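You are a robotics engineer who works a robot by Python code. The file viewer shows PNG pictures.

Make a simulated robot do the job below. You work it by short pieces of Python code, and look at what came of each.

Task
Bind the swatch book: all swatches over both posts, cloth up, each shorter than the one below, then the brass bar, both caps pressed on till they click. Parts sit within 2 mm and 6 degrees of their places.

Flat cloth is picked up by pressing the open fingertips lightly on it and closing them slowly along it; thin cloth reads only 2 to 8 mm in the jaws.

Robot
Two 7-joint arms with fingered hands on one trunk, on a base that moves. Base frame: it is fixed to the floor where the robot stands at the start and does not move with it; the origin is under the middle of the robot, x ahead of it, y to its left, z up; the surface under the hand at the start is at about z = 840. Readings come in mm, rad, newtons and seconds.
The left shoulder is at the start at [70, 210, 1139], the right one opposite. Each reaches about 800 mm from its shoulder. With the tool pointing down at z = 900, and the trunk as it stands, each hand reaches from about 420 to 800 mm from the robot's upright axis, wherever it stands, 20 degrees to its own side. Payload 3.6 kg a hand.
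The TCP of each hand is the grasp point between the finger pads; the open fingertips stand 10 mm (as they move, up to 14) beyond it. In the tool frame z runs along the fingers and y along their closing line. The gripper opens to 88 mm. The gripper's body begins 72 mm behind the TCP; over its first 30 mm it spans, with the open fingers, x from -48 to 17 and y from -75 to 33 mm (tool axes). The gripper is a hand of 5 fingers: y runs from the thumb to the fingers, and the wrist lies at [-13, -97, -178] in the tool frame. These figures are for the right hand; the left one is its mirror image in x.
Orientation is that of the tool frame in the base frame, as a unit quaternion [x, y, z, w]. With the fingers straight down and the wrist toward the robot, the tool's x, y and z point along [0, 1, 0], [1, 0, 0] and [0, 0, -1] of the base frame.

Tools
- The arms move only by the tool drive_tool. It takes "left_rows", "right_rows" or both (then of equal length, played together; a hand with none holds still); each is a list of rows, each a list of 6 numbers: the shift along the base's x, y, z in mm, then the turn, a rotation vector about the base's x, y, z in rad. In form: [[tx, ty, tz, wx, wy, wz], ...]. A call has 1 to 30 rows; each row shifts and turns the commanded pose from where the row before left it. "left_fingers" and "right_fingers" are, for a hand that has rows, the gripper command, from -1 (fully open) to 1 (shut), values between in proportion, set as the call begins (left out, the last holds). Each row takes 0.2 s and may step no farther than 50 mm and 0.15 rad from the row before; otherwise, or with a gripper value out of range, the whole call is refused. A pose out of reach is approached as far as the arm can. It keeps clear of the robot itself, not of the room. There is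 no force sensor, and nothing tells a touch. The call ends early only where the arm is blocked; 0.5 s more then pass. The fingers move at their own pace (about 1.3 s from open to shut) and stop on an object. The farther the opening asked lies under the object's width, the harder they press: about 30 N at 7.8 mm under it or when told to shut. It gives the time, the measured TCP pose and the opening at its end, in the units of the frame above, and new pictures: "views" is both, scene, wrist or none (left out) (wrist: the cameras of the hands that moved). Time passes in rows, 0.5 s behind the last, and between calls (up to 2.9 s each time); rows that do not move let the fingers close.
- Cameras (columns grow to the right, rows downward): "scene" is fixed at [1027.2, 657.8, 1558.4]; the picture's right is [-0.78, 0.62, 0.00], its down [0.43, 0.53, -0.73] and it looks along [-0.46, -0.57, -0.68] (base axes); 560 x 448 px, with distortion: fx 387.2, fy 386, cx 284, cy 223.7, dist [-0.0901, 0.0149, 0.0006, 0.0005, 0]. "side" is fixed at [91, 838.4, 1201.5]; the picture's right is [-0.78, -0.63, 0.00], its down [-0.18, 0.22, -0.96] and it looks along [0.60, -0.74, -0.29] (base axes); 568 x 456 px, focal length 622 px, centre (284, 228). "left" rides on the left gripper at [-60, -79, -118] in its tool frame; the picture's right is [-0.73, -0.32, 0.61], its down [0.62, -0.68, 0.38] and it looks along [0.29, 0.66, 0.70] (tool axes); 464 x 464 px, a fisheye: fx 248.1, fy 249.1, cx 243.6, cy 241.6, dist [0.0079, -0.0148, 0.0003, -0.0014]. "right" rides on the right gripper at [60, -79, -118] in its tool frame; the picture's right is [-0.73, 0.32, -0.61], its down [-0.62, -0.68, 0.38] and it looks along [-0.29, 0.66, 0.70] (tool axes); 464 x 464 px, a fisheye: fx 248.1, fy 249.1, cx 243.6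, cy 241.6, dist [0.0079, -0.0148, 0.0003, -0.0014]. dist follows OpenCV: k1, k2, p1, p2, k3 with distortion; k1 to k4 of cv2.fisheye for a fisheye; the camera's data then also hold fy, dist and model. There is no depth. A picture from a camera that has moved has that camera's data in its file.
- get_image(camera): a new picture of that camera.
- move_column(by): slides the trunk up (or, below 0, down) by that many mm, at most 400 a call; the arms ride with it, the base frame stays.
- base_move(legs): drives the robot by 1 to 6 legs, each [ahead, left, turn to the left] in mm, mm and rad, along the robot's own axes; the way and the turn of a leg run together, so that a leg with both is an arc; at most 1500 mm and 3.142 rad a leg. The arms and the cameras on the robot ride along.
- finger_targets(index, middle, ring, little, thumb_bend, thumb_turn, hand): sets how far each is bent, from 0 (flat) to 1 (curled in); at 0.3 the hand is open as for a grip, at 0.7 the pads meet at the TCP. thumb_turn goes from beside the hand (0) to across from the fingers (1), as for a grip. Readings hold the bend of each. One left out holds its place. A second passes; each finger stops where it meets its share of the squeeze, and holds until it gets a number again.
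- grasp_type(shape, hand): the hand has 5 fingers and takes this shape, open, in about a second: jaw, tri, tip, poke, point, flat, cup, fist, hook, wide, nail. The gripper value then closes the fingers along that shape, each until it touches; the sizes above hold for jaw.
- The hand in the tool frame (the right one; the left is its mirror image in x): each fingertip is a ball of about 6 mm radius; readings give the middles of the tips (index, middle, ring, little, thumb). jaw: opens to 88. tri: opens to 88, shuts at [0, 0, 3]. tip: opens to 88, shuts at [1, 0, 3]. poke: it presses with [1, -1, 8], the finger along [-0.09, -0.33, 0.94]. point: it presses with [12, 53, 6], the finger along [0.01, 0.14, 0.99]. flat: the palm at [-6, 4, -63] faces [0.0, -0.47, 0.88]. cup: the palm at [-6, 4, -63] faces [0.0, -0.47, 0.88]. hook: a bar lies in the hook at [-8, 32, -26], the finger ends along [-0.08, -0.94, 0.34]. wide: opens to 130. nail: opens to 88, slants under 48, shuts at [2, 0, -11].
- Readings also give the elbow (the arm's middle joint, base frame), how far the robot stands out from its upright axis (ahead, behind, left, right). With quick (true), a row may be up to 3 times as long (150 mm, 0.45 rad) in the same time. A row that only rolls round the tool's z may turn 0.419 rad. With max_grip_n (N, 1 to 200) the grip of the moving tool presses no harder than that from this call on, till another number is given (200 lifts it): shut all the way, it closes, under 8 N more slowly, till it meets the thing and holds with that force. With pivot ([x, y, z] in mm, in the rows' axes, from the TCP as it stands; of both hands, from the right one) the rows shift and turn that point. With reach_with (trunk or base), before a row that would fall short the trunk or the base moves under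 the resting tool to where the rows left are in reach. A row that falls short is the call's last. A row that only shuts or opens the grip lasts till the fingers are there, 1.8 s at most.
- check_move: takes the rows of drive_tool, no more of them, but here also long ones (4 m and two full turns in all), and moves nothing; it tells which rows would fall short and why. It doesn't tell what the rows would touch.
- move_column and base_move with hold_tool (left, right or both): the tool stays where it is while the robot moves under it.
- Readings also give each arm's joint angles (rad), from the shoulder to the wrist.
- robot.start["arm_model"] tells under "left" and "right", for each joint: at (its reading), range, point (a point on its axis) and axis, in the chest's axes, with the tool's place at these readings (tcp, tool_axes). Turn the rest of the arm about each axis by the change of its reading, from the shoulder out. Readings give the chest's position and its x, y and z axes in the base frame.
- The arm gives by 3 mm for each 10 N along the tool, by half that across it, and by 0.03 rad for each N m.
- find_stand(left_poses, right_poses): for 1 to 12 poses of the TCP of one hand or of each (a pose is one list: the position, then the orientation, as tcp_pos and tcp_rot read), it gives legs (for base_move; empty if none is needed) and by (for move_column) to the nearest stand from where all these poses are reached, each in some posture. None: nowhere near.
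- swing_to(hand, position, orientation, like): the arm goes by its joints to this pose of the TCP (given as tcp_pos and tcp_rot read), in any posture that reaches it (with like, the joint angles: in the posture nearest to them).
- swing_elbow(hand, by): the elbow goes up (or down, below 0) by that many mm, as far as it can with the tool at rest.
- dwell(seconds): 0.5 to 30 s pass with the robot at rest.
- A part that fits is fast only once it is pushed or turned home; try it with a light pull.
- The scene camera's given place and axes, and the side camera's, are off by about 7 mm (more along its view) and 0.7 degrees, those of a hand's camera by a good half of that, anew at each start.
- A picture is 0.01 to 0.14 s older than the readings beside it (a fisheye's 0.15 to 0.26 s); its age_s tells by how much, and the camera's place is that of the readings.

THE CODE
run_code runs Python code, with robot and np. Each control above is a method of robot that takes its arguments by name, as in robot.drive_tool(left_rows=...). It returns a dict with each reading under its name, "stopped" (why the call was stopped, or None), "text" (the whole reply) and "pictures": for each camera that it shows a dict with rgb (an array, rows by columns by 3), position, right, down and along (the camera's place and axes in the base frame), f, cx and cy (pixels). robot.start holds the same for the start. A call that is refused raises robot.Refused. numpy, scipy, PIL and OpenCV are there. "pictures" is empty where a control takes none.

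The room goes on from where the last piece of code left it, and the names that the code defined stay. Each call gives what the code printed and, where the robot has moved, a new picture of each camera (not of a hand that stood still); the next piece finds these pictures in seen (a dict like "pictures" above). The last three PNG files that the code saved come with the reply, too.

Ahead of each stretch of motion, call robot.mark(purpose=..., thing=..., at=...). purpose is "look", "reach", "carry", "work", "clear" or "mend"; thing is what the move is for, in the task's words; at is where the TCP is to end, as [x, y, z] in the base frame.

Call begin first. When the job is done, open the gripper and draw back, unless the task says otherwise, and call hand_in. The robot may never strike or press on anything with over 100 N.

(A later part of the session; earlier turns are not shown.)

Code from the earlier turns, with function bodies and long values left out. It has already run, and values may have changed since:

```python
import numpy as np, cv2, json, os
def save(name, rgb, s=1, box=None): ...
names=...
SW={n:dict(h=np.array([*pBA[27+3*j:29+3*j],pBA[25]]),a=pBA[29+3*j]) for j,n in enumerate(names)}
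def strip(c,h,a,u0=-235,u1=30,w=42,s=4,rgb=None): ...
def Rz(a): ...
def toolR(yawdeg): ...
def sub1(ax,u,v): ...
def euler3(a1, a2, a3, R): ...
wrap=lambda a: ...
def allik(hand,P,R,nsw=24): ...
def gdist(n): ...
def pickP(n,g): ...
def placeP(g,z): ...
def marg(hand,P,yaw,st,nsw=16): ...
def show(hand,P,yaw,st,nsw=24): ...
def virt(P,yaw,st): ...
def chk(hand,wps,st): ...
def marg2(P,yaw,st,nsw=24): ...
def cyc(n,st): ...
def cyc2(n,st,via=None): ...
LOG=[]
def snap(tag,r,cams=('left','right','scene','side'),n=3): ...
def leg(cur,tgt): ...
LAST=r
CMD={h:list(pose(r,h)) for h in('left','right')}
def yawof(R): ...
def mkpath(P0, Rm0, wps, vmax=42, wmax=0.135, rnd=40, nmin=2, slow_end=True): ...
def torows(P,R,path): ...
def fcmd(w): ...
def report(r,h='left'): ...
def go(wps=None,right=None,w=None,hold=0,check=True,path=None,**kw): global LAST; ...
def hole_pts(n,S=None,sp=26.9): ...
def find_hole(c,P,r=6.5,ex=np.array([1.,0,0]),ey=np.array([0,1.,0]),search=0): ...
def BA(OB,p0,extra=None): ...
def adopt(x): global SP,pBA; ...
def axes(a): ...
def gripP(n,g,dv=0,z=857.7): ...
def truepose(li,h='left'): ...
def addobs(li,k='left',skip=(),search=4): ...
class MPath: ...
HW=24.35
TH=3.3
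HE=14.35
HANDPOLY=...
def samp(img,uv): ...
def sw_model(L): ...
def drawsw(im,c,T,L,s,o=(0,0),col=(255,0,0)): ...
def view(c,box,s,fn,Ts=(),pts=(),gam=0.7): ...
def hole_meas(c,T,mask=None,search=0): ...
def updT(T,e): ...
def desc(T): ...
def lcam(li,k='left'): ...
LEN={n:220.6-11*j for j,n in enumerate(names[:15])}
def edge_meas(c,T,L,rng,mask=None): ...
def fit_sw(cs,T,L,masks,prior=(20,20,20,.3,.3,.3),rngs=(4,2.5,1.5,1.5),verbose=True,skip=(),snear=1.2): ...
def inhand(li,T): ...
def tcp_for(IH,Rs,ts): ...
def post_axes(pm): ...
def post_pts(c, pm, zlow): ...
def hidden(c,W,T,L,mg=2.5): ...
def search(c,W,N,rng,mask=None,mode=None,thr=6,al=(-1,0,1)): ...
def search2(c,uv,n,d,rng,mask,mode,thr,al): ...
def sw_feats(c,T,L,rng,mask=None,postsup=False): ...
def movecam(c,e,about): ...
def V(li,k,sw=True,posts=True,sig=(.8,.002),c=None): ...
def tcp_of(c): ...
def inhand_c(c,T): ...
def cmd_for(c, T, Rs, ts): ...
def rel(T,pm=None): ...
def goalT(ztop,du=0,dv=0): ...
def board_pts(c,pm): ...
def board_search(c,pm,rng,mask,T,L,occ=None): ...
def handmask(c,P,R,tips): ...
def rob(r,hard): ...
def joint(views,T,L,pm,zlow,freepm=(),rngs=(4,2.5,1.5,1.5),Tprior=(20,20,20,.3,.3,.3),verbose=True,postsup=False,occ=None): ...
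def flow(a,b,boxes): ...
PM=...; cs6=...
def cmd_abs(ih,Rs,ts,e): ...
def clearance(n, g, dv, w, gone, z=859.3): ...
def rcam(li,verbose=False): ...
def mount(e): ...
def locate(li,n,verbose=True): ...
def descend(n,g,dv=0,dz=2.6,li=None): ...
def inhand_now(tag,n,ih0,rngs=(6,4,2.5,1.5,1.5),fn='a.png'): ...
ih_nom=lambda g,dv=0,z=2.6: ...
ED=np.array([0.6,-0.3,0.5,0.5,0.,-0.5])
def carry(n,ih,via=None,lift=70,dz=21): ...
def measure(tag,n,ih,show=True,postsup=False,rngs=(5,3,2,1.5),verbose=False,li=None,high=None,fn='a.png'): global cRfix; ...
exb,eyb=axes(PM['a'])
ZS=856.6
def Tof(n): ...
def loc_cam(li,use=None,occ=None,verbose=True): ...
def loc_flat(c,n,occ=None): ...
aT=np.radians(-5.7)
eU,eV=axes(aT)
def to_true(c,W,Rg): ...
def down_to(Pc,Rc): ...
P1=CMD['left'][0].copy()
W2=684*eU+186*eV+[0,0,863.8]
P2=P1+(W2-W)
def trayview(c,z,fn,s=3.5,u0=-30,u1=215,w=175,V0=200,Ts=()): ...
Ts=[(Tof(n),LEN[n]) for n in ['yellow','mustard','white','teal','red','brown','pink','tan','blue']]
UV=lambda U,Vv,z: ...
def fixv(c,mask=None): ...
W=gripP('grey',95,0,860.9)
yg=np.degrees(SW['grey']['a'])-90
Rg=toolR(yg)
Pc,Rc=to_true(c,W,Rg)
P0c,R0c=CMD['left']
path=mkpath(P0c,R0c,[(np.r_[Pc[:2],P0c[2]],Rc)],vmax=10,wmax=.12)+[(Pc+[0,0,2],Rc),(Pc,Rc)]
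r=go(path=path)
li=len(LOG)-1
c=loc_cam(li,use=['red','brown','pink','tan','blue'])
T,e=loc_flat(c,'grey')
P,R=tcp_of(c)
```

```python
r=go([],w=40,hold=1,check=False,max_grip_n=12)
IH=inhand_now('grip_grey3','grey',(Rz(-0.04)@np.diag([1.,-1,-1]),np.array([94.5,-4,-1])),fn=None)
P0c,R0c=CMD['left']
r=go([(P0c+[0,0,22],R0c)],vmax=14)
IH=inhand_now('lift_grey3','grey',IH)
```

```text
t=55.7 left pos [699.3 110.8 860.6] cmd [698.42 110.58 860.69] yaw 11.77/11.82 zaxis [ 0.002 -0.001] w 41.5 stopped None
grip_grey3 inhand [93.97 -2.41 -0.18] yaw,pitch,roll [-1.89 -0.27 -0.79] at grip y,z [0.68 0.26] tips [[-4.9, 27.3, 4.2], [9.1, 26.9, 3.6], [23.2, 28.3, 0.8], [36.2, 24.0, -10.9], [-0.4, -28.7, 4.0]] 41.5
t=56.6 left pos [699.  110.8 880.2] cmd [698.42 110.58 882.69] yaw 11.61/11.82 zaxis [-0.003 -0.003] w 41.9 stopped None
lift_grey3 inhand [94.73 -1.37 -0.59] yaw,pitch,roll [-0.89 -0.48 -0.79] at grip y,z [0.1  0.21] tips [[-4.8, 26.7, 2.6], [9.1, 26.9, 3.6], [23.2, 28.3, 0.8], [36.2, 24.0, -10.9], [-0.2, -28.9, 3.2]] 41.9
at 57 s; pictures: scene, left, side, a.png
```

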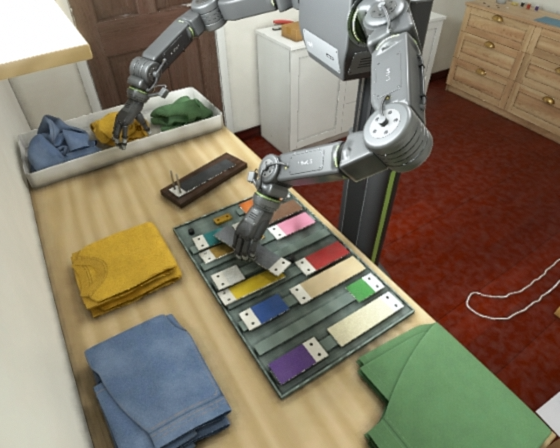

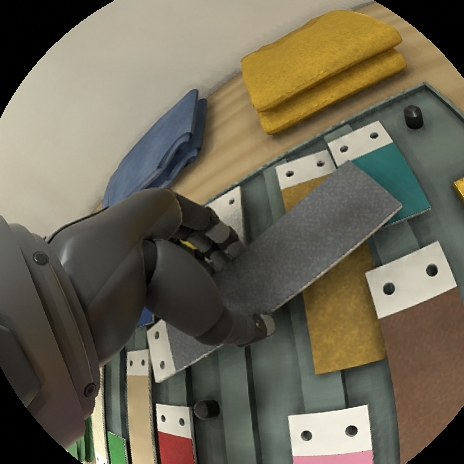

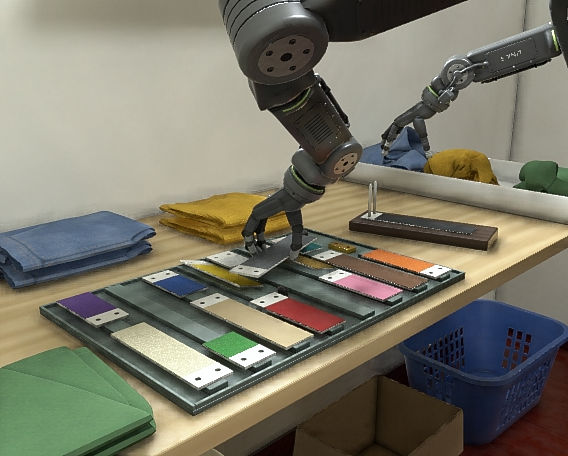

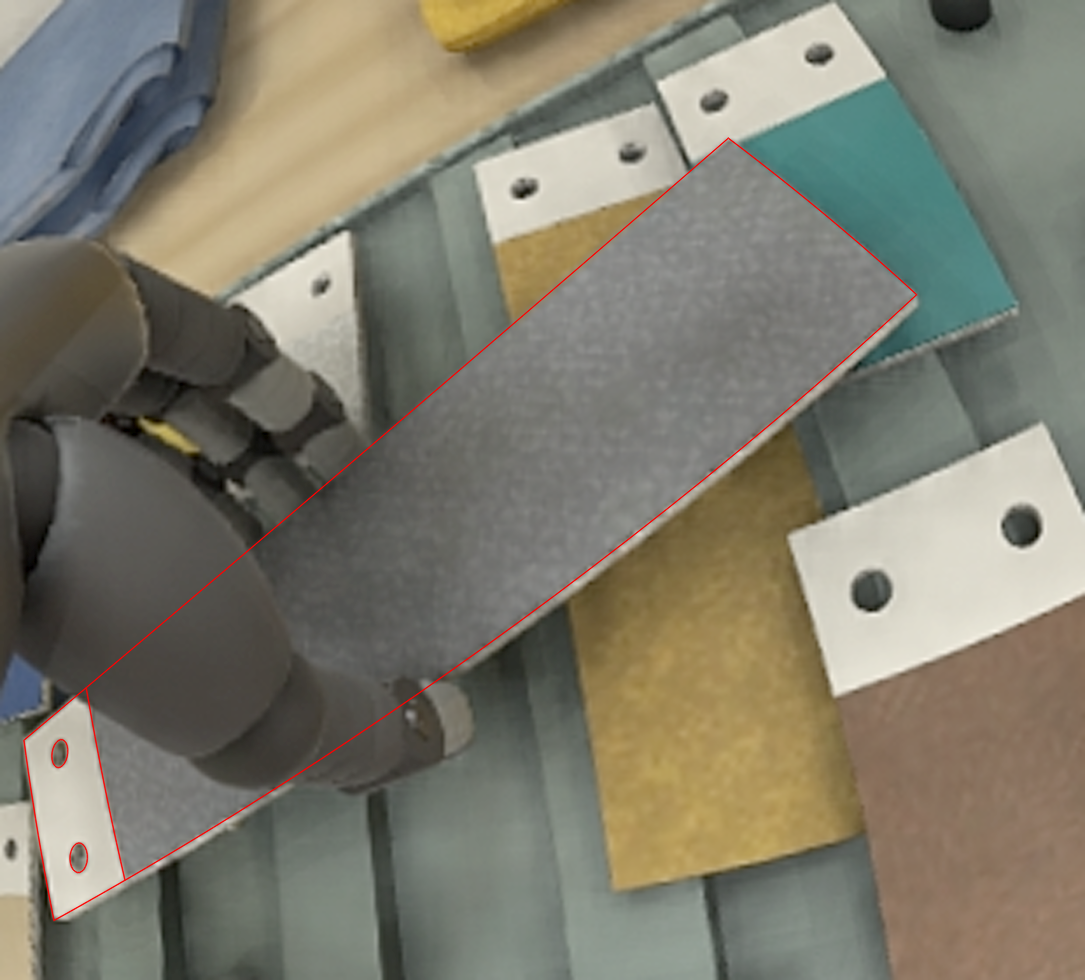

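```python
def slowdown(Pg,Rg,hs=(14,7,2.5,0)): return [(Pg+[0,0,h],Rg) for h in hs]
def carry(n,ih,via=None,lift=70,dz=21):
    Pg,Rg=cmd_abs(ih,*goalT(PM['zt']+dz),ED); P0c,R0c=CMD['left']
    robot.mark(purpose='carry',thing=n+' swatch onto the posts',at=[float(Pg[0]),float(Pg[1]),float(866+TH*names.index(n))])
    wp=[(P0c+[0,0,lift],R0c)]+(via or [])+[(Pg+[0,0,40],Rg),(Pg+[0,0,22],Rg)]
    path=mkpath(P0c,R0c,wp,vmax=44,wmax=0.135,rnd=35)+slowdown(Pg,Rg)
    return go(path=path)
cRfix=cs6[1]
r=carry('grey',IH,lift=75); print(r['left_fingertips'])
T,cs,IH=measure('high','grey',IH,verbose=True)
```

```text
t=61.6 left pos [ 633.7 -239.2  953.7] cmd [ 632.89 -238.09  954.1 ] yaw -80.24/-80.32 zaxis [-0.005 -0.015] w 41.9 stopped None
[[-4.8, 26.7, 2.6], [9.1, 26.9, 3.6], [23.2, 28.3, 0.8], [36.2, 24.0, -10.9], [-0.2, -29.2, 1.8]]
  view 0 shift [ 2.2  -0.5  -0.53] [-0.3  1.9  1.1] {0: (46, 0.05), 1: (41, 0.08), 2: (22, 0.17), 3: (19, -0.13), 4: (22, -0.15), 5: (40, 0.2), 6: (58, 0.19)} posts  board (81, 0.07)
  view 1 shift [-0.06  0.11  0.13] [ 0. -0.  0.] {0: (4, 0.15), 1: (13, -0.33), 2: (22, -0.01), 3: (16, 0.03), 5: (38, 0.17), 7: (12, -0.01)} posts (59, 0.21) board 
  sigma [0.14 0.16 0.19] [0.14 0.09 0.08] {}
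high rel [du dv dz yaw pitch roll] [ 1.19  0.6  19.72  0.48 -0.11  0.34] | track [ 1.82 -0.14 -0.66 -0.49 -0.2   2.65] | inhand [94.68 -1.73 -0.47] [-1.19 -0.37 -1.18]
at 62 s; pictures: scene, left, side, a.png
```

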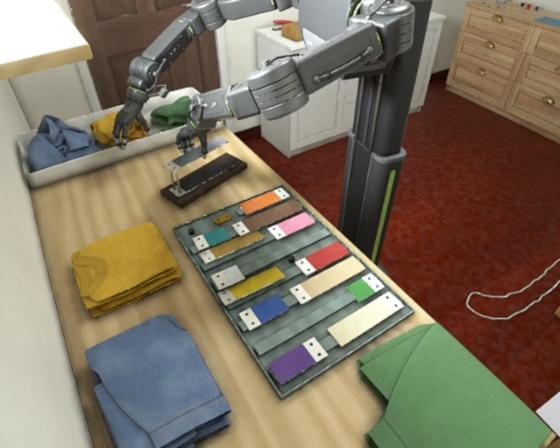

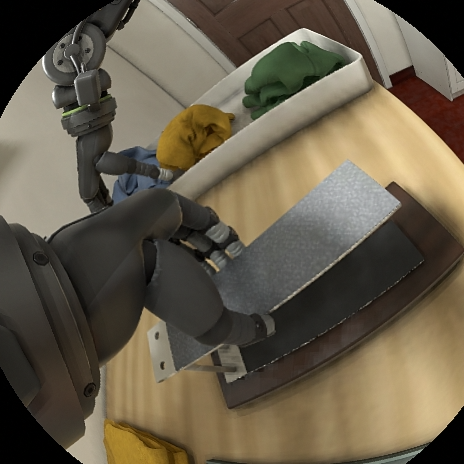

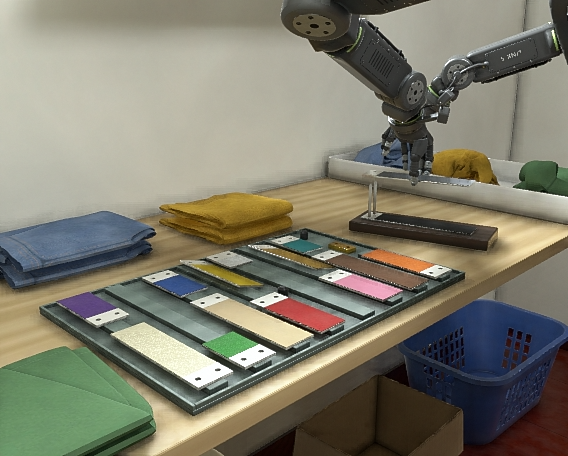

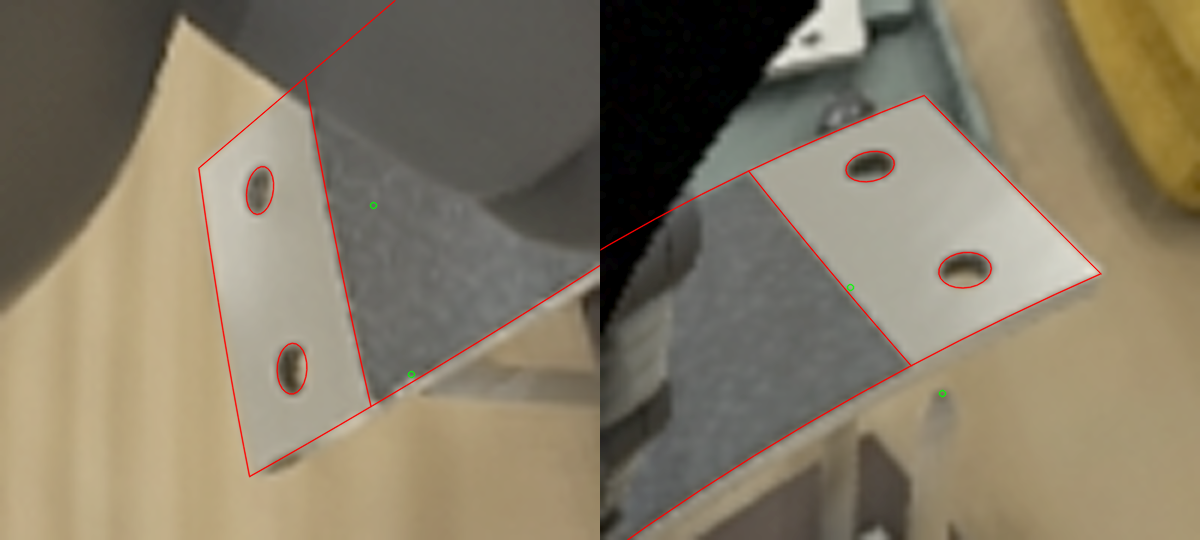

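```python
def lower_to(T,cs,dz,gain=1.0):
    Pc,Rc=cmd_for(cs[0],T,*goalT(PM['zt']+dz)); P0c=CMD['left'][0]; h=P0c[2]-Pc[2]
    return go(path=[(Pc+[0,0,h*f],Rc) for f in (.68,.36,.12,0)])
r=lower_to(T,cs,5.5)
T,cs,IH=measure('low','grey',IH,verbose=True)
```

```text
t=62.7 left pos [ 632.3 -237.   939.9] cmd [ 631.68 -238.11  939.69] yaw -80.82/-80.80 zaxis [-0.   -0.02] w 41.9 stopped None
  view 0 shift [0.71 1.15 0.89] [-0.2  1.7  0.7] {0: (43, 0.06), 1: (41, 0.05), 2: (22, 0.23), 3: (19, -0.1), 4: (22, -0.04), 5: (40, 0.21), 6: (61, 0.18)} posts  board (43, 0.1)
  view 1 shift [-0.08  0.   -0.04] [-0.  0.  0.] {0: (8, 0.03), 1: (12, -0.27), 2: (22, -0.06), 3: (20, 0.05), 5: (39, 0.08), 7: (18, -0.0)} posts  board 
  sigma [0.14 0.16 0.16] [0.14 0.1  0.09] {}
low rel [du dv dz yaw pitch roll] [-0.05  1.41  7.32  0.05  0.14 -0.02] | track [ 1.56  1.18  0.99  1.   -0.76  2.26] | inhand [94.65 -1.84 -0.56] [-1.26 -0.46 -1.09]
at 63 s; pictures: scene, left, side, a.png
```

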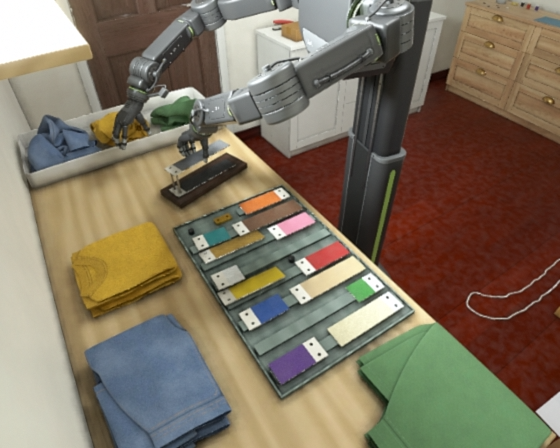

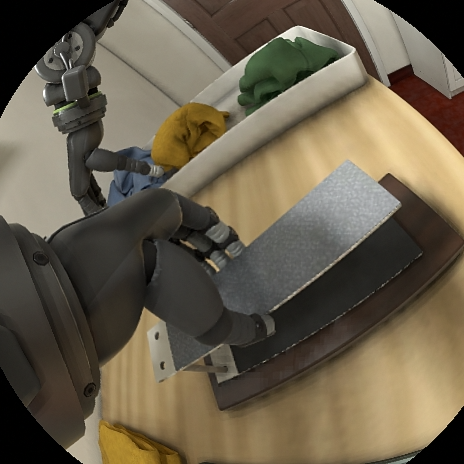

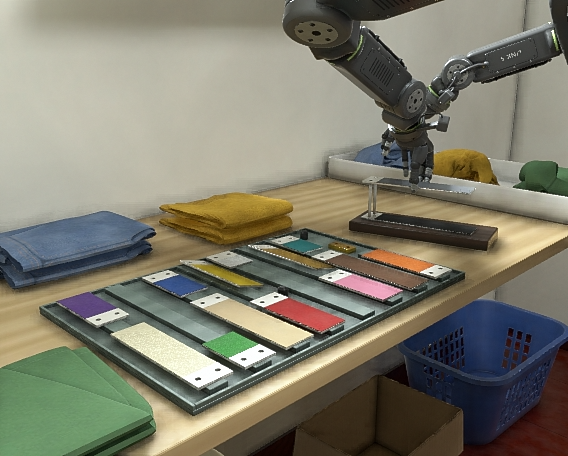

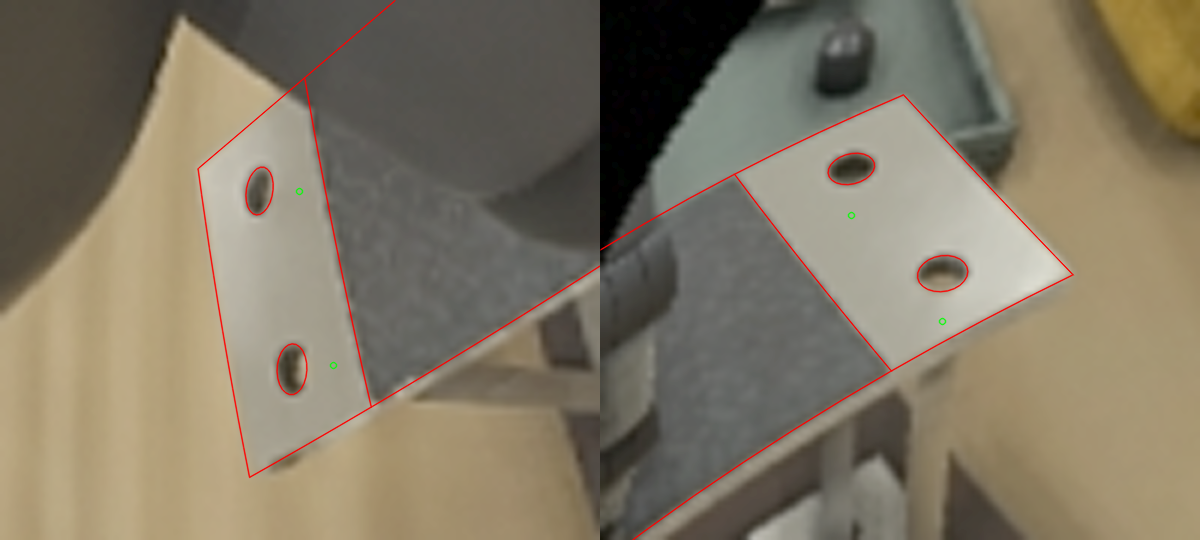

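```python
def enter(T,dz=-4.5,gu=1.0,gv=0.95):
    e=rel(T); P0c,R0c=CMD['left']; s=-e[0]*gu*exb-e[1]*gv*eyb; h=e[2]-dz
    return go(path=[(P0c+s-[0,0,h*f],R0c) for f in (.15,.42,.72,1)])
r=enter(T)
T,cs,IH=measure('in','grey',IH,postsup=True)
```

```text
t=64.0 left pos [ 633.2 -239.4  928.7] cmd [ 631.98 -239.42  927.87] yaw -80.82/-80.80 zaxis [-0.   -0.02] w 42.0 stopped None
in rel [du dv dz yaw pitch roll] [-0.19  0.55 -4.79  0.24 -0.32  0.02] | track [ 1.31  1.24  1.66  2.09 -2.58  2.8 ] | inhand [94.69 -2.18  0.58] [-1.43  0.11 -1.08]
at 64 s; pictures: scene, left, side, a.png
```

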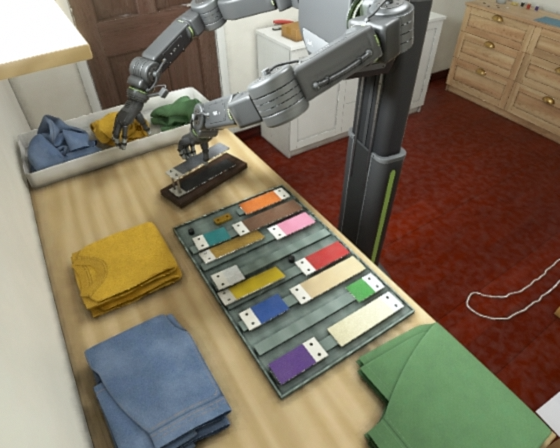

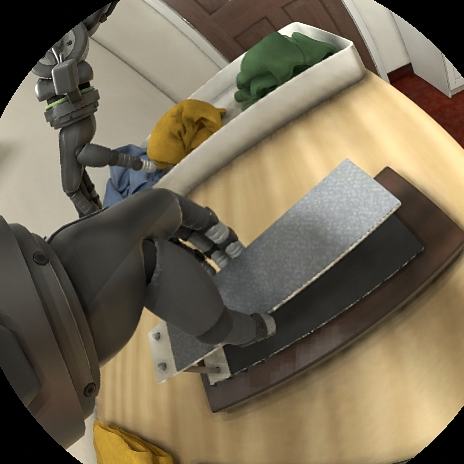

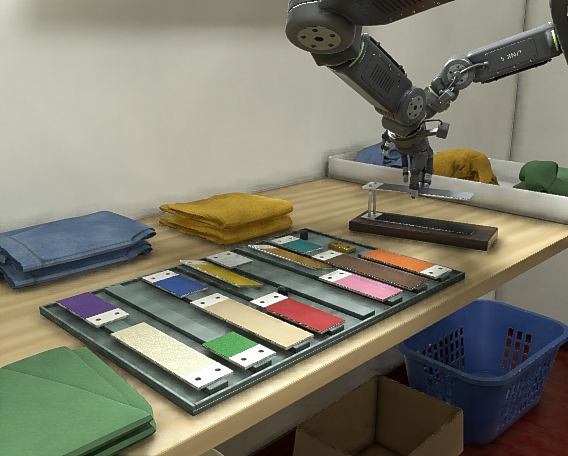

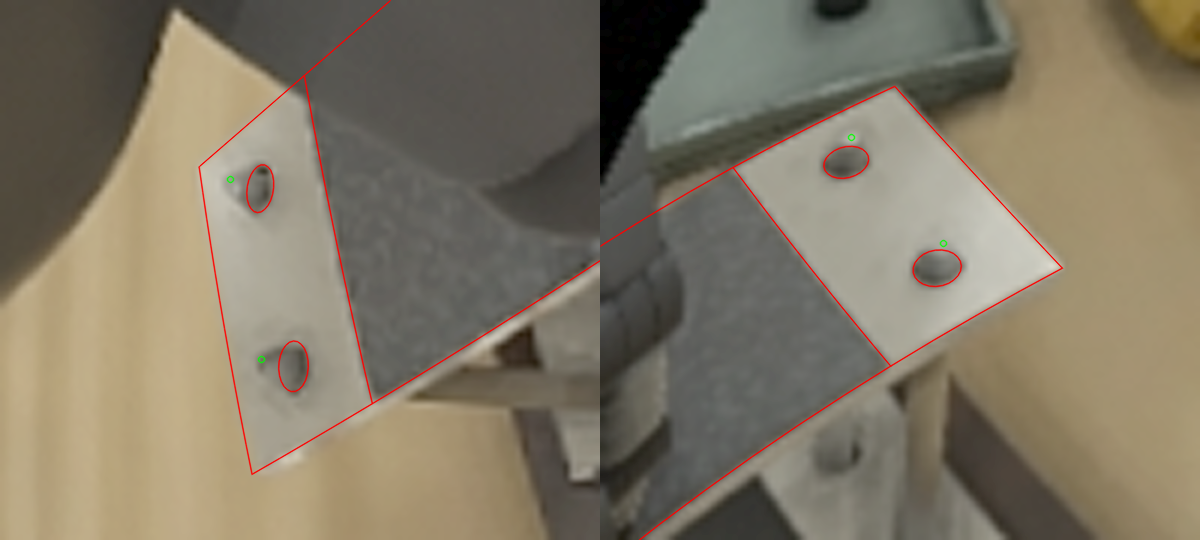

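```python
ZB=861.2
def rundown(n,T,cs,ih,su=-0.5,sv=-0.7):
    j=names.index(n); P,R=tcp_of(cs[0]); zg=(T[1]-ih[1][0]*T[0][:,0])[2]
    h=min(zg-(ZB+TH*(j+1)+2.0),P[2]-(ZB+11.2)); e=rel(T); P0c,R0c=CMD['left']; print('down by',round(h,1))
    return go([(P0c+su*exb+(sv-.5*e[1])*eyb-[0,0,h],R0c)],vmax=13)
r=rundown('grey',T,cs,IH)
T,cs,IH=measure('down','grey',IH,postsup=True)
```

```text
down by 57.1
t=66.1 left pos [ 631.6 -242.   875.6] cmd [ 631.66 -240.47  870.74] yaw -80.48/-80.80 zaxis [ 0.001 -0.01 ] w 39.4 stopped None
down rel [du dv dz yaw pitch roll] [ -0.11  -2.36 -59.66   0.49  -2.97  -7.57] | track [ 1.24 -2.28  4.34  8.26 -0.37  2.99] | inhand [95.95 -3.7   0.87] [-1.7   2.69  6.87]
at 66 s; pictures: scene, left, side, a.png
```

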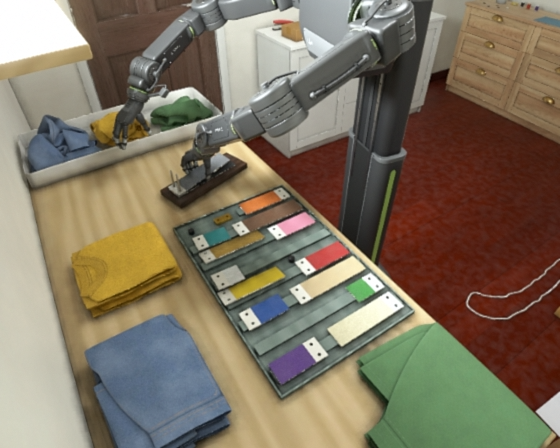

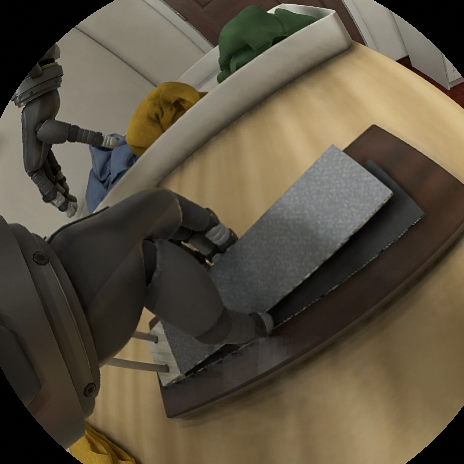

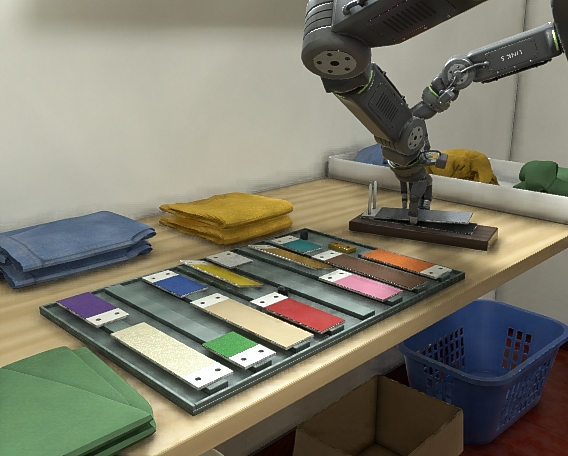

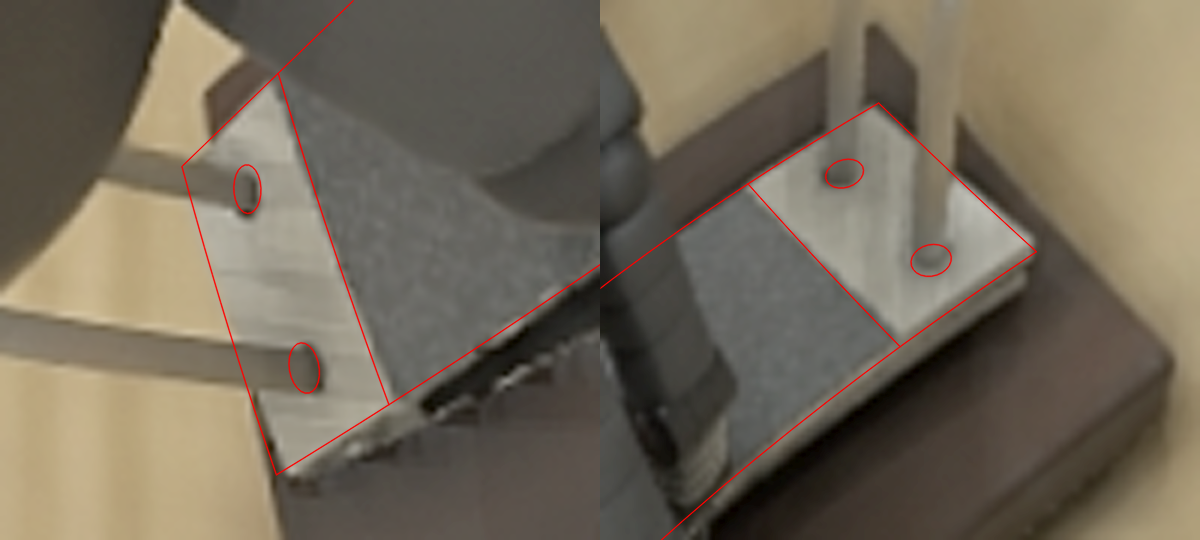

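```python
li=len(LOG)-1; print(LAST['left_fingertips'])
view(rcam(li),(0,110,110,260),8,'a.png',[(goalT(864.5),LEN['black'])])
view(lcam(li,'side'),(340,170,510,255),8,'b.png')
view(lcam(li),(100,110,464,430),3.5,'c.png')
```

```text
[[-5.8, 24.2, 2.7], [9.1, 23.9, 3.2], [23.3, 26.5, -0.2], [36.5, 22.8, -11.0], [-0.2, -27.9, 2.0]]
at 66 s; pictures: a.png, b.png, c.png
```

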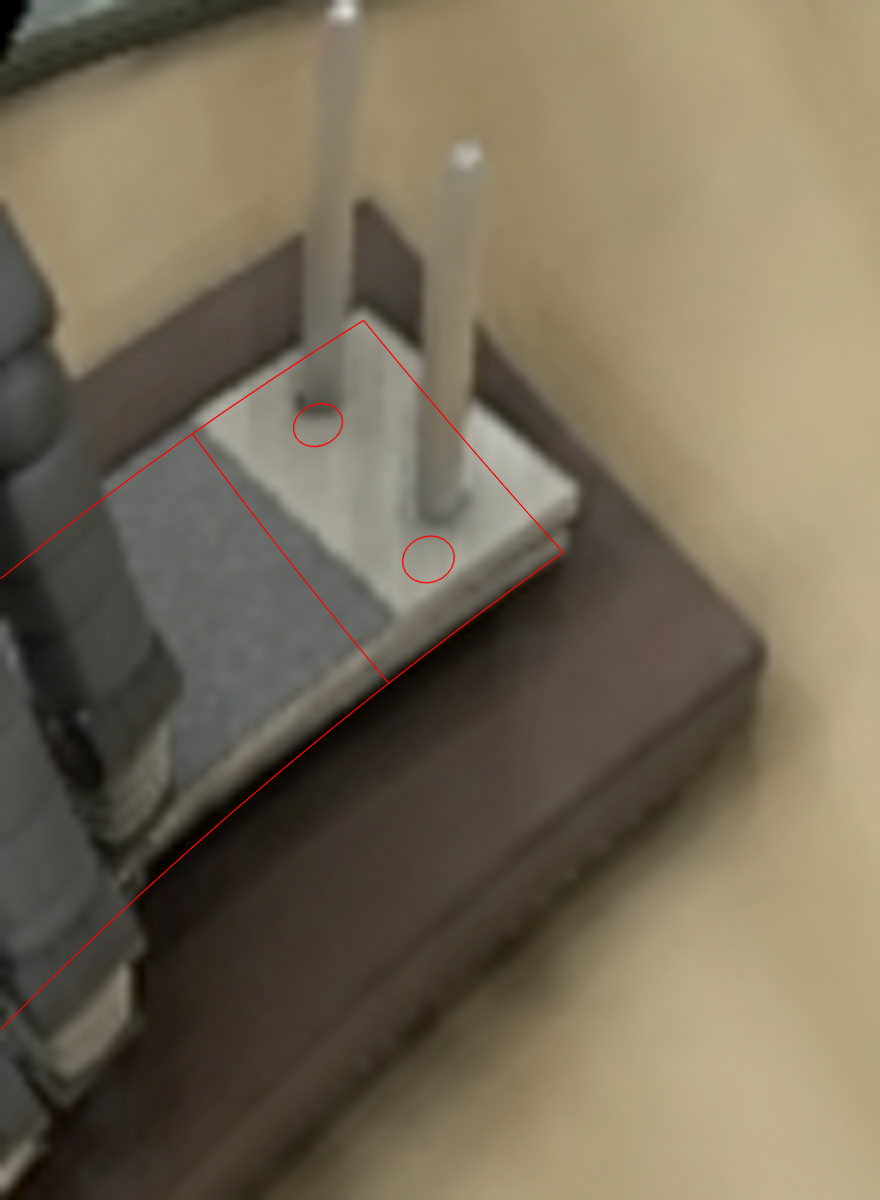

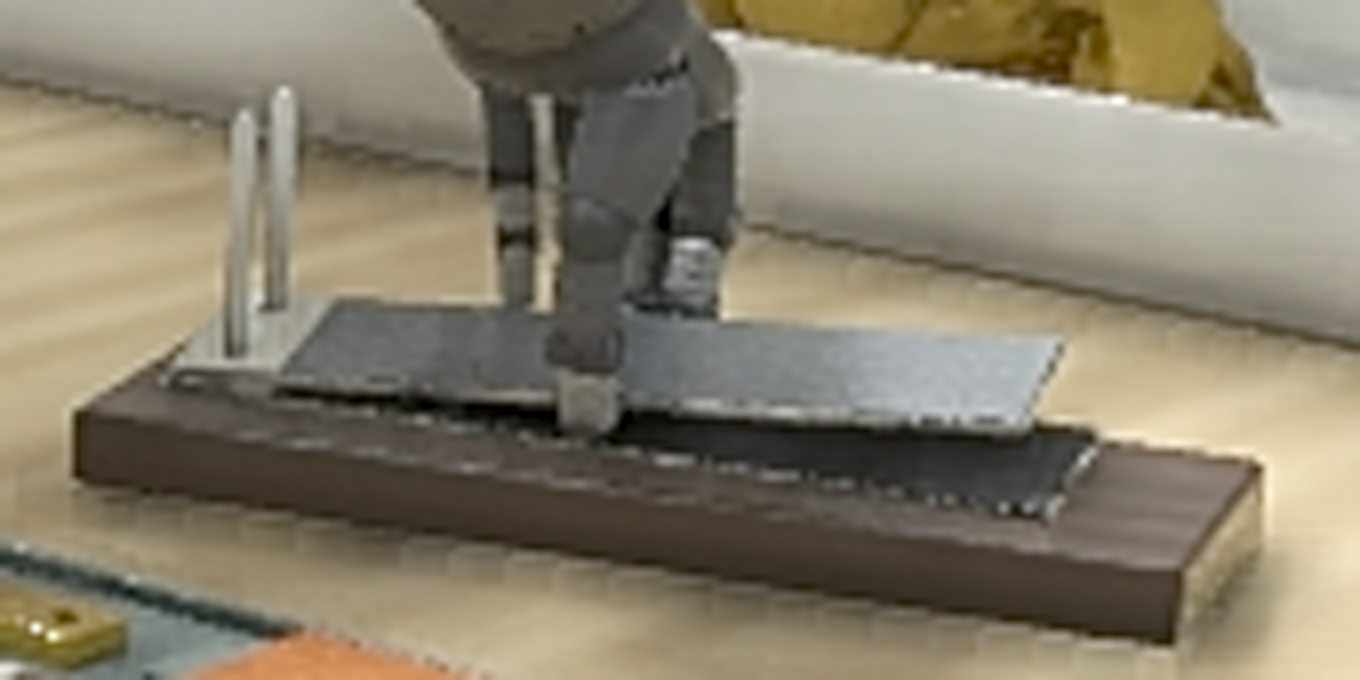

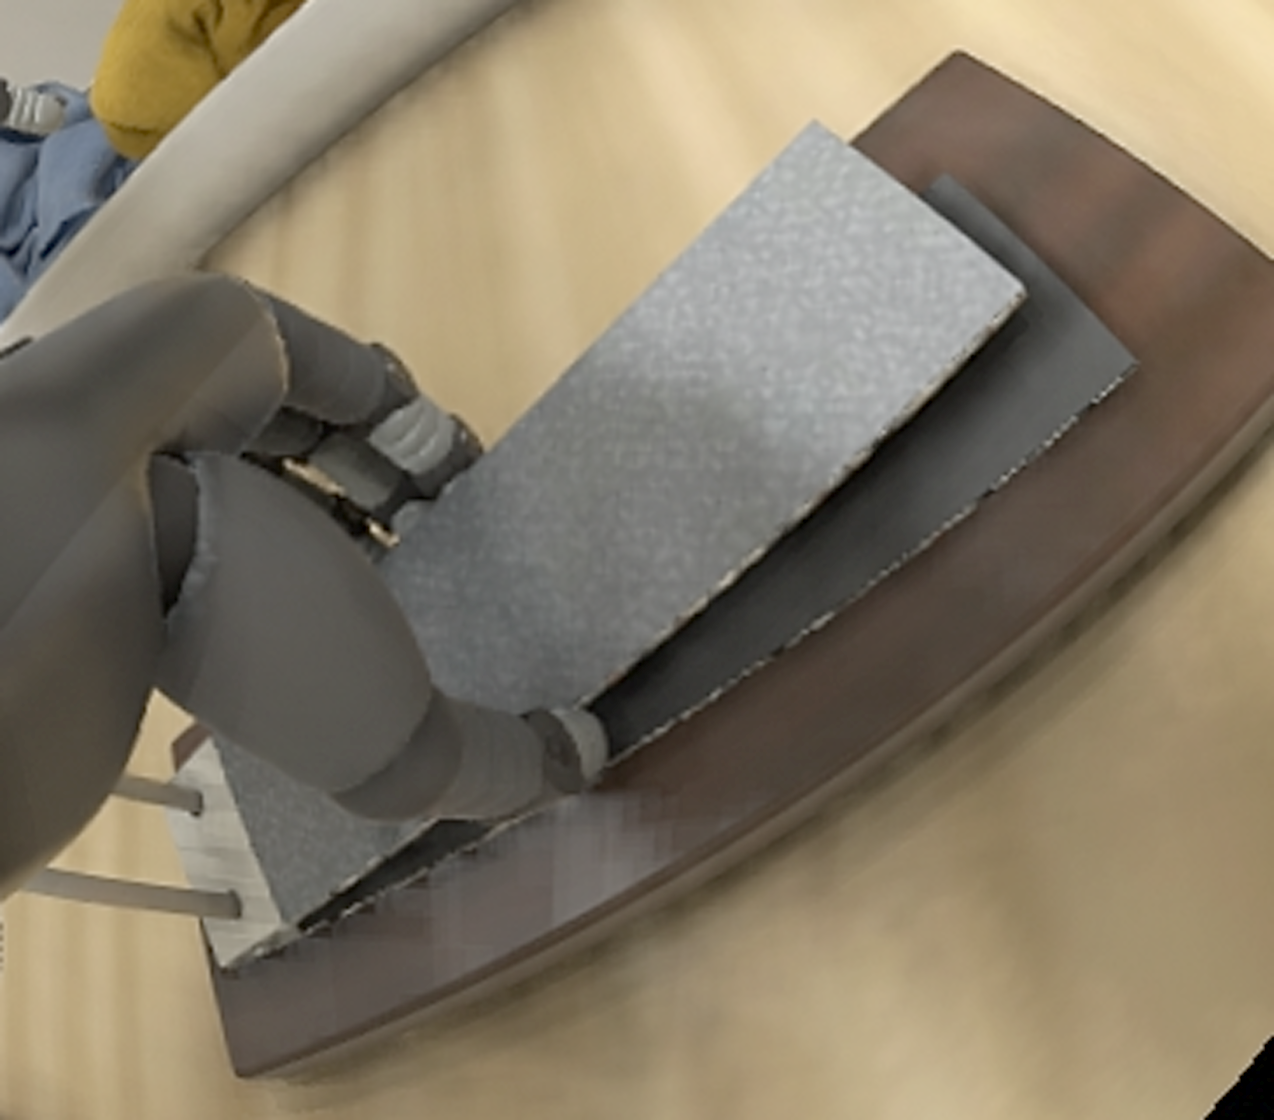

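```python
print([(i,l[0]) for i,l in enumerate(LOG)][17:])
ids=[i for i,l in enumerate(LOG) if l[0] in('dropped','hover_grey2','at_grey3') and 'right' in l[2]][:3]+[len(LOG)-2]
save('a.png',np.concatenate([view(rcam(i),(10,135,85,225),6,None,[(goalT(864.5),LEN['black'])]) for i in ids],1)); print(ids)
i=ids[1]; vr=V(i,'right',c=rcam(i),sig=(.4,.0005),posts=True); vr['board']=False; vr['pmg']=-100
T,cs_,_=joint([vr,fixv(lcam(i,'side'))],goalT(864.5),LEN['black'],PM,885,postsup=True,Tprior=(.5,.5,3,.1,.02,.05)); print(desc(T),rel(T))
```

```text
[(17, 'grip_grey'), (18, 'high'), (19, 'dropped'), (20, 'press_black'), (21, 'hover_grey2'), (22, 'grey_slid'), (23, 'at_grey3'), (24, 'at_grey3'), (25, 'grip_grey3'), (26, 'lift_grey3'), (27, 'high'), (28, 'low'), (29, 'in'), (30, 'down')]
[19, 21, 23, 29]
  view 0 shift [0.03 0.44 0.37] [0.  0.1 0. ] {0: (19, -0.05), 1: (12, -1.35), 2: (20, -0.03), 3: (22, -0.26), 7: (33, -0.04)} posts (78, 0.19) board 
  view 1 shift [0. 0. 0.] [0. 0. 0.] {0: (75, -0.24), 1: (87, -0.04), 2: (19, -0.01), 3: (22, 0.46), 4: (22, -0.45), 6: (87, 0.13)} posts  board 
  sigma [0.14 0.21 0.15] [0.22 0.1  0.24] {}
holes [ 725.74 -221.99  866.13] yaw 9.27 pitch(head up) -0.24 roll(left up) -3.37 [ -1.047  -0.64  -67.265  -1.266  -0.24   -3.368]
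at 66 s; pictures: a.png
```

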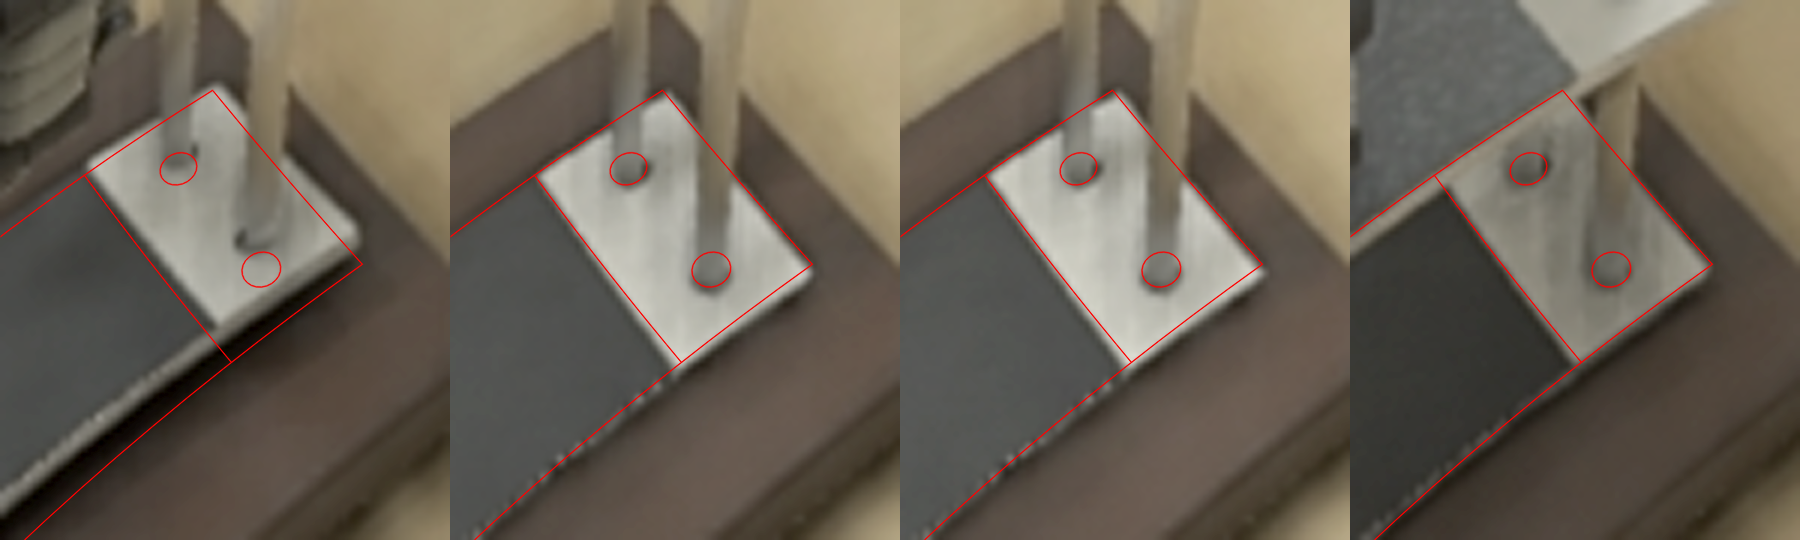

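```python
robot.mark(purpose='clear',thing='grey swatch',at=[632,-240,890])
P0c,R0c=CMD['left']
r=go(path=[(P0c+[0,0,h],R0c) for h in (2,3,3,8,15,19)],w=58)
snap('rel_grey',r); li=len(LOG)-1; GONE=['black','grey']
def stackview(li,n,fn='a.png'):
    j=names.index(n); Tg=goalT(ZB+TH*(j+1))
    a=view(rcam(li),(0,100,100,230),6,None,[(Tg,LEN[n])]); b=view(rcam(li),(0,100,100,230),6,None)
    s=view(lcam(li,'side'),(345,172,510,252),7,None); s=np.pad(s,((0,0),(0,1200-s.shape[1]),(0,0)))
    save(fn,np.concatenate([np.concatenate([a,b],1),s],0))
ZB=860.3
stackview(li,'grey')
```

```text
t=68.0 left pos [ 631.9 -241.   890. ] cmd [ 631.66 -240.47  889.74] yaw -80.71/-80.80 zaxis [-0.006 -0.019] w 56.2 stopped None
at 68 s; pictures: scene, left, side, a.png
```

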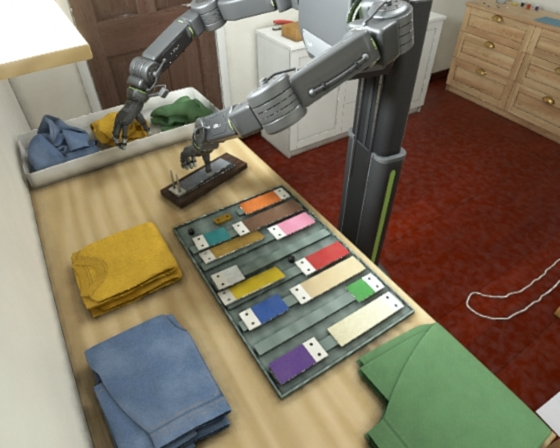

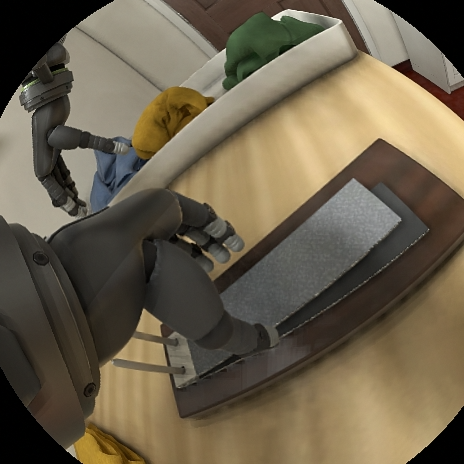

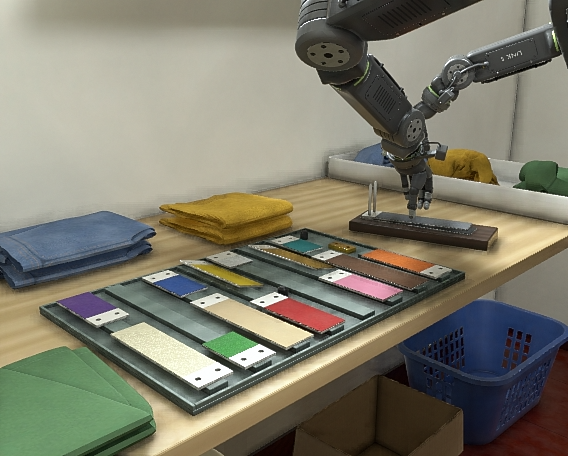

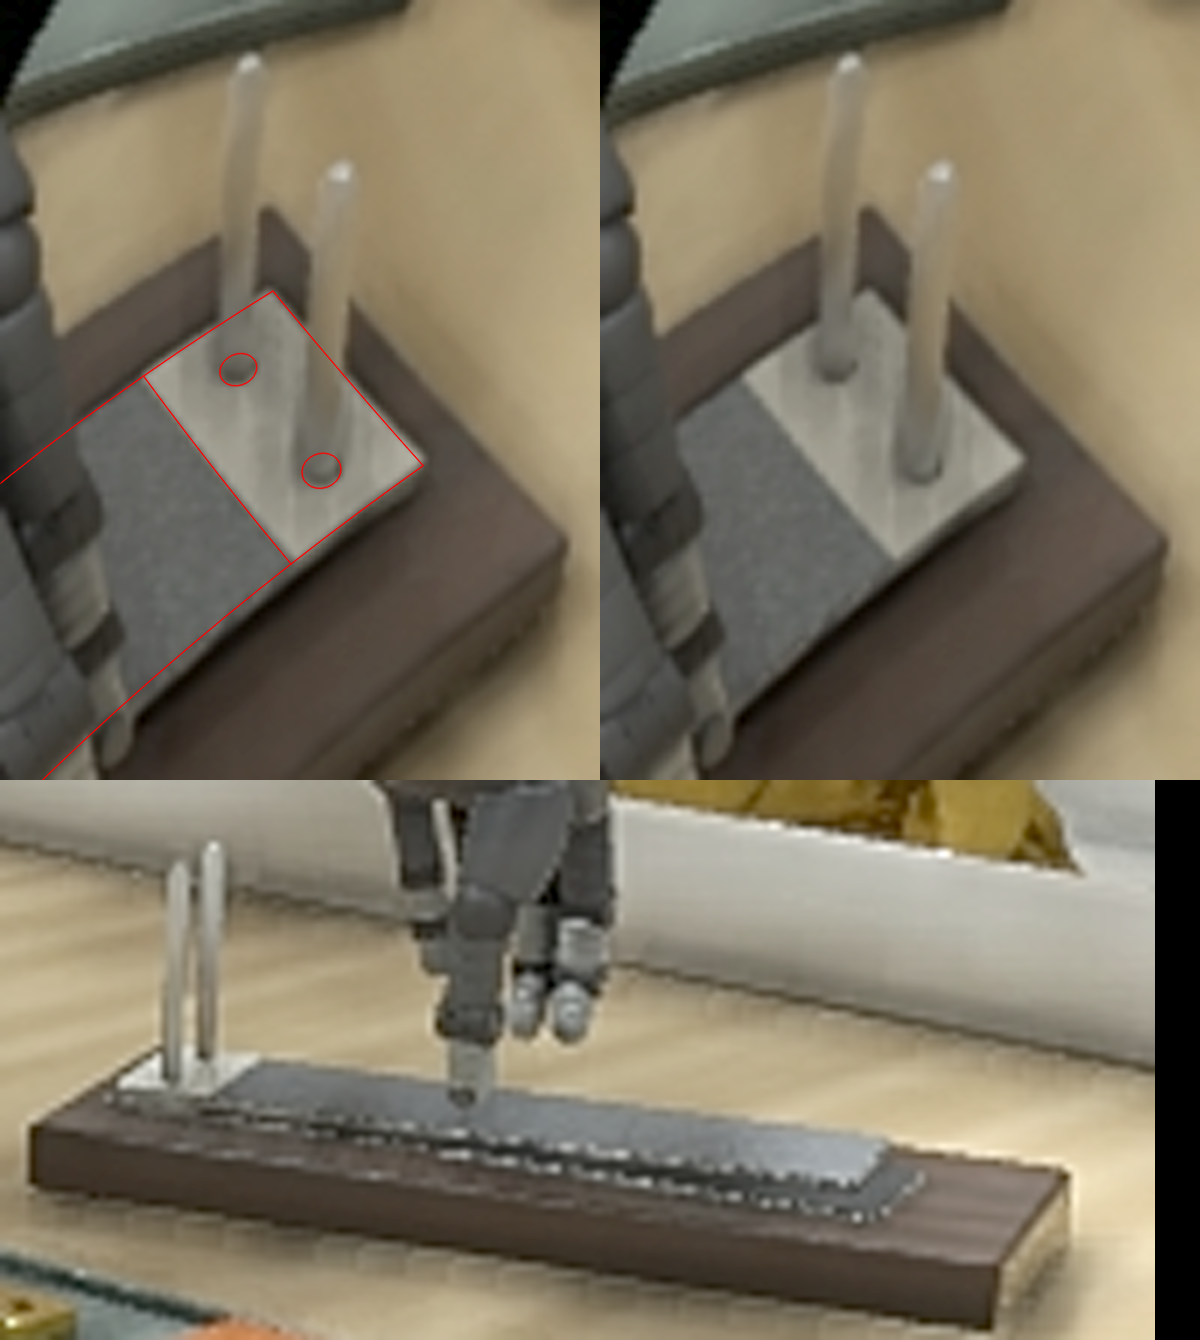

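```python
for n,a in dict(pink=-5.6,red=-5.6,tan=-5.65,brown=-6.05,blue=-5.55).items(): SW[n]['a']=np.radians(a)
MOVED={'yellow','mustard','teal','white'}
def trusted(li,rad=330):
    P=np.array(LOG[li][1]['left_tcp_pos']); return [n for n in names[:15] if n not in GONE and n not in MOVED and np.linalg.norm(SW[n]['h'][:2]-P[:2])<rad]
def yaw_for(a): return (np.degrees(a)-90+180)%360-180
def reach(n,g,dv=0,via=None,w=53,lift=70,hov=22,ztop=None):
    W=gripP(n,g,dv,(ztop or ZS)+0.8); yg=yaw_for(SW[n]['a']); P0c,R0c=CMD['left']
    robot.mark(purpose='reach',thing=n+' swatch',at=[float(v) for v in W])
    wp=[(P0c+[-3,0,lift],yawof(R0c))]+(via or [])+[(W+[0,0,hov+50],yg),(W+[0,0,hov+22],yg)]
    r=go(path=mkpath(P0c,R0c,wp,vmax=48,wmax=0.143,rnd=35)+slowdown(W+[0,0,hov],toolR(yg)),w=w)
    snap('hover_'+n,r); return r
def descend(n,g,dv=0,dz=0.7):
    li=len(LOG)-1; c=loc_cam(li,use=trusted(li)); T,e=loc_flat(c,n); print('  ',n,desc(T),e.round(3),'track',(tcp_of(c)[0]-CMD['left'][0]).round(2))
    SW[n]=dict(h=T[1],a=np.arctan2(T[0][1,0],T[0][0,0]))
    W=gripP(n,g,dv,T[1][2]+dz-0.6); r=down_to(*to_true(c,W,toolR(yaw_for(SW[n]['a']))))
    return at_check(n)
def at_check(n):
    snap('at_'+n,LAST,('left','side')); li=len(LOG)-1; c=loc_cam(li,use=trusted(li)); T,e=loc_flat(c,n); ih=inhand_c(c,T)
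    print('   at: depth %.2f'%(tcp_of(c)[0][2]-T[1][2]),'reading depth %.2f'%(LAST['left_tcp_pos'][2]-T[1][2]),'inhand',ih[1].round(2),'moved',e.round(2))
    view(c,(100,80,464,464),2.8,'a.png',[(T,LEN[n])]); return ih,tcp_of(c)[0][2]-T[1][2]
print(clearance('brown',68,-0.5,53,GONE+['mustard']))
r=reach('brown',68,-0.5,lift=60); print(r['left_fingertips'])
IH,dep=descend('brown',68,-0.5)
```

```text
([(3.2, 'orange'), (3.2, 'orange'), (3.1, 'orange'), (0.4, 'pink')], 'own', 2.6, 1.6)
t=71.6 left pos [598.4  24.  880. ] cmd [598.15  25.18 879.4 ] yaw -95.84/-96.05 zaxis [ 0. -0.] w 51.4 stopped None
[[-4.5, 33.1, 3.1], [9.2, 32.3, 2.6], [24.0, 33.9, 0.5], [34.6, 31.2, -9.0], [0.3, -33.2, 2.3]]
  cam shift [ 0.61  0.23 -0.58] [ 0.3 -1.4 -0. ] n 424 med px 0.26
   brown holes [665.77  18.7  856.57] yaw -5.57 pitch(head up) 0.00 roll(left up) 0.00 [-0.052  0.198  0.008] track [ 0.66 -0.33 -0.11]
t=72.9 left pos [599.3  22.1 856.4] cmd [597.38  25.14 856.78] yaw -95.96/-95.75 zaxis [ 0. -0.] w 51.4 stopped None
  cam shift [ 0.57 -0.64 -0.94] [2.  0.5 2.2] n 320 med px 0.27
   at: depth -0.18 reading depth -0.17 inhand [66.34 -1.44 -0.35] moved [-0.03 -0.5  -0.  ]
at 73 s; pictures: scene, left, side, a.png
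```

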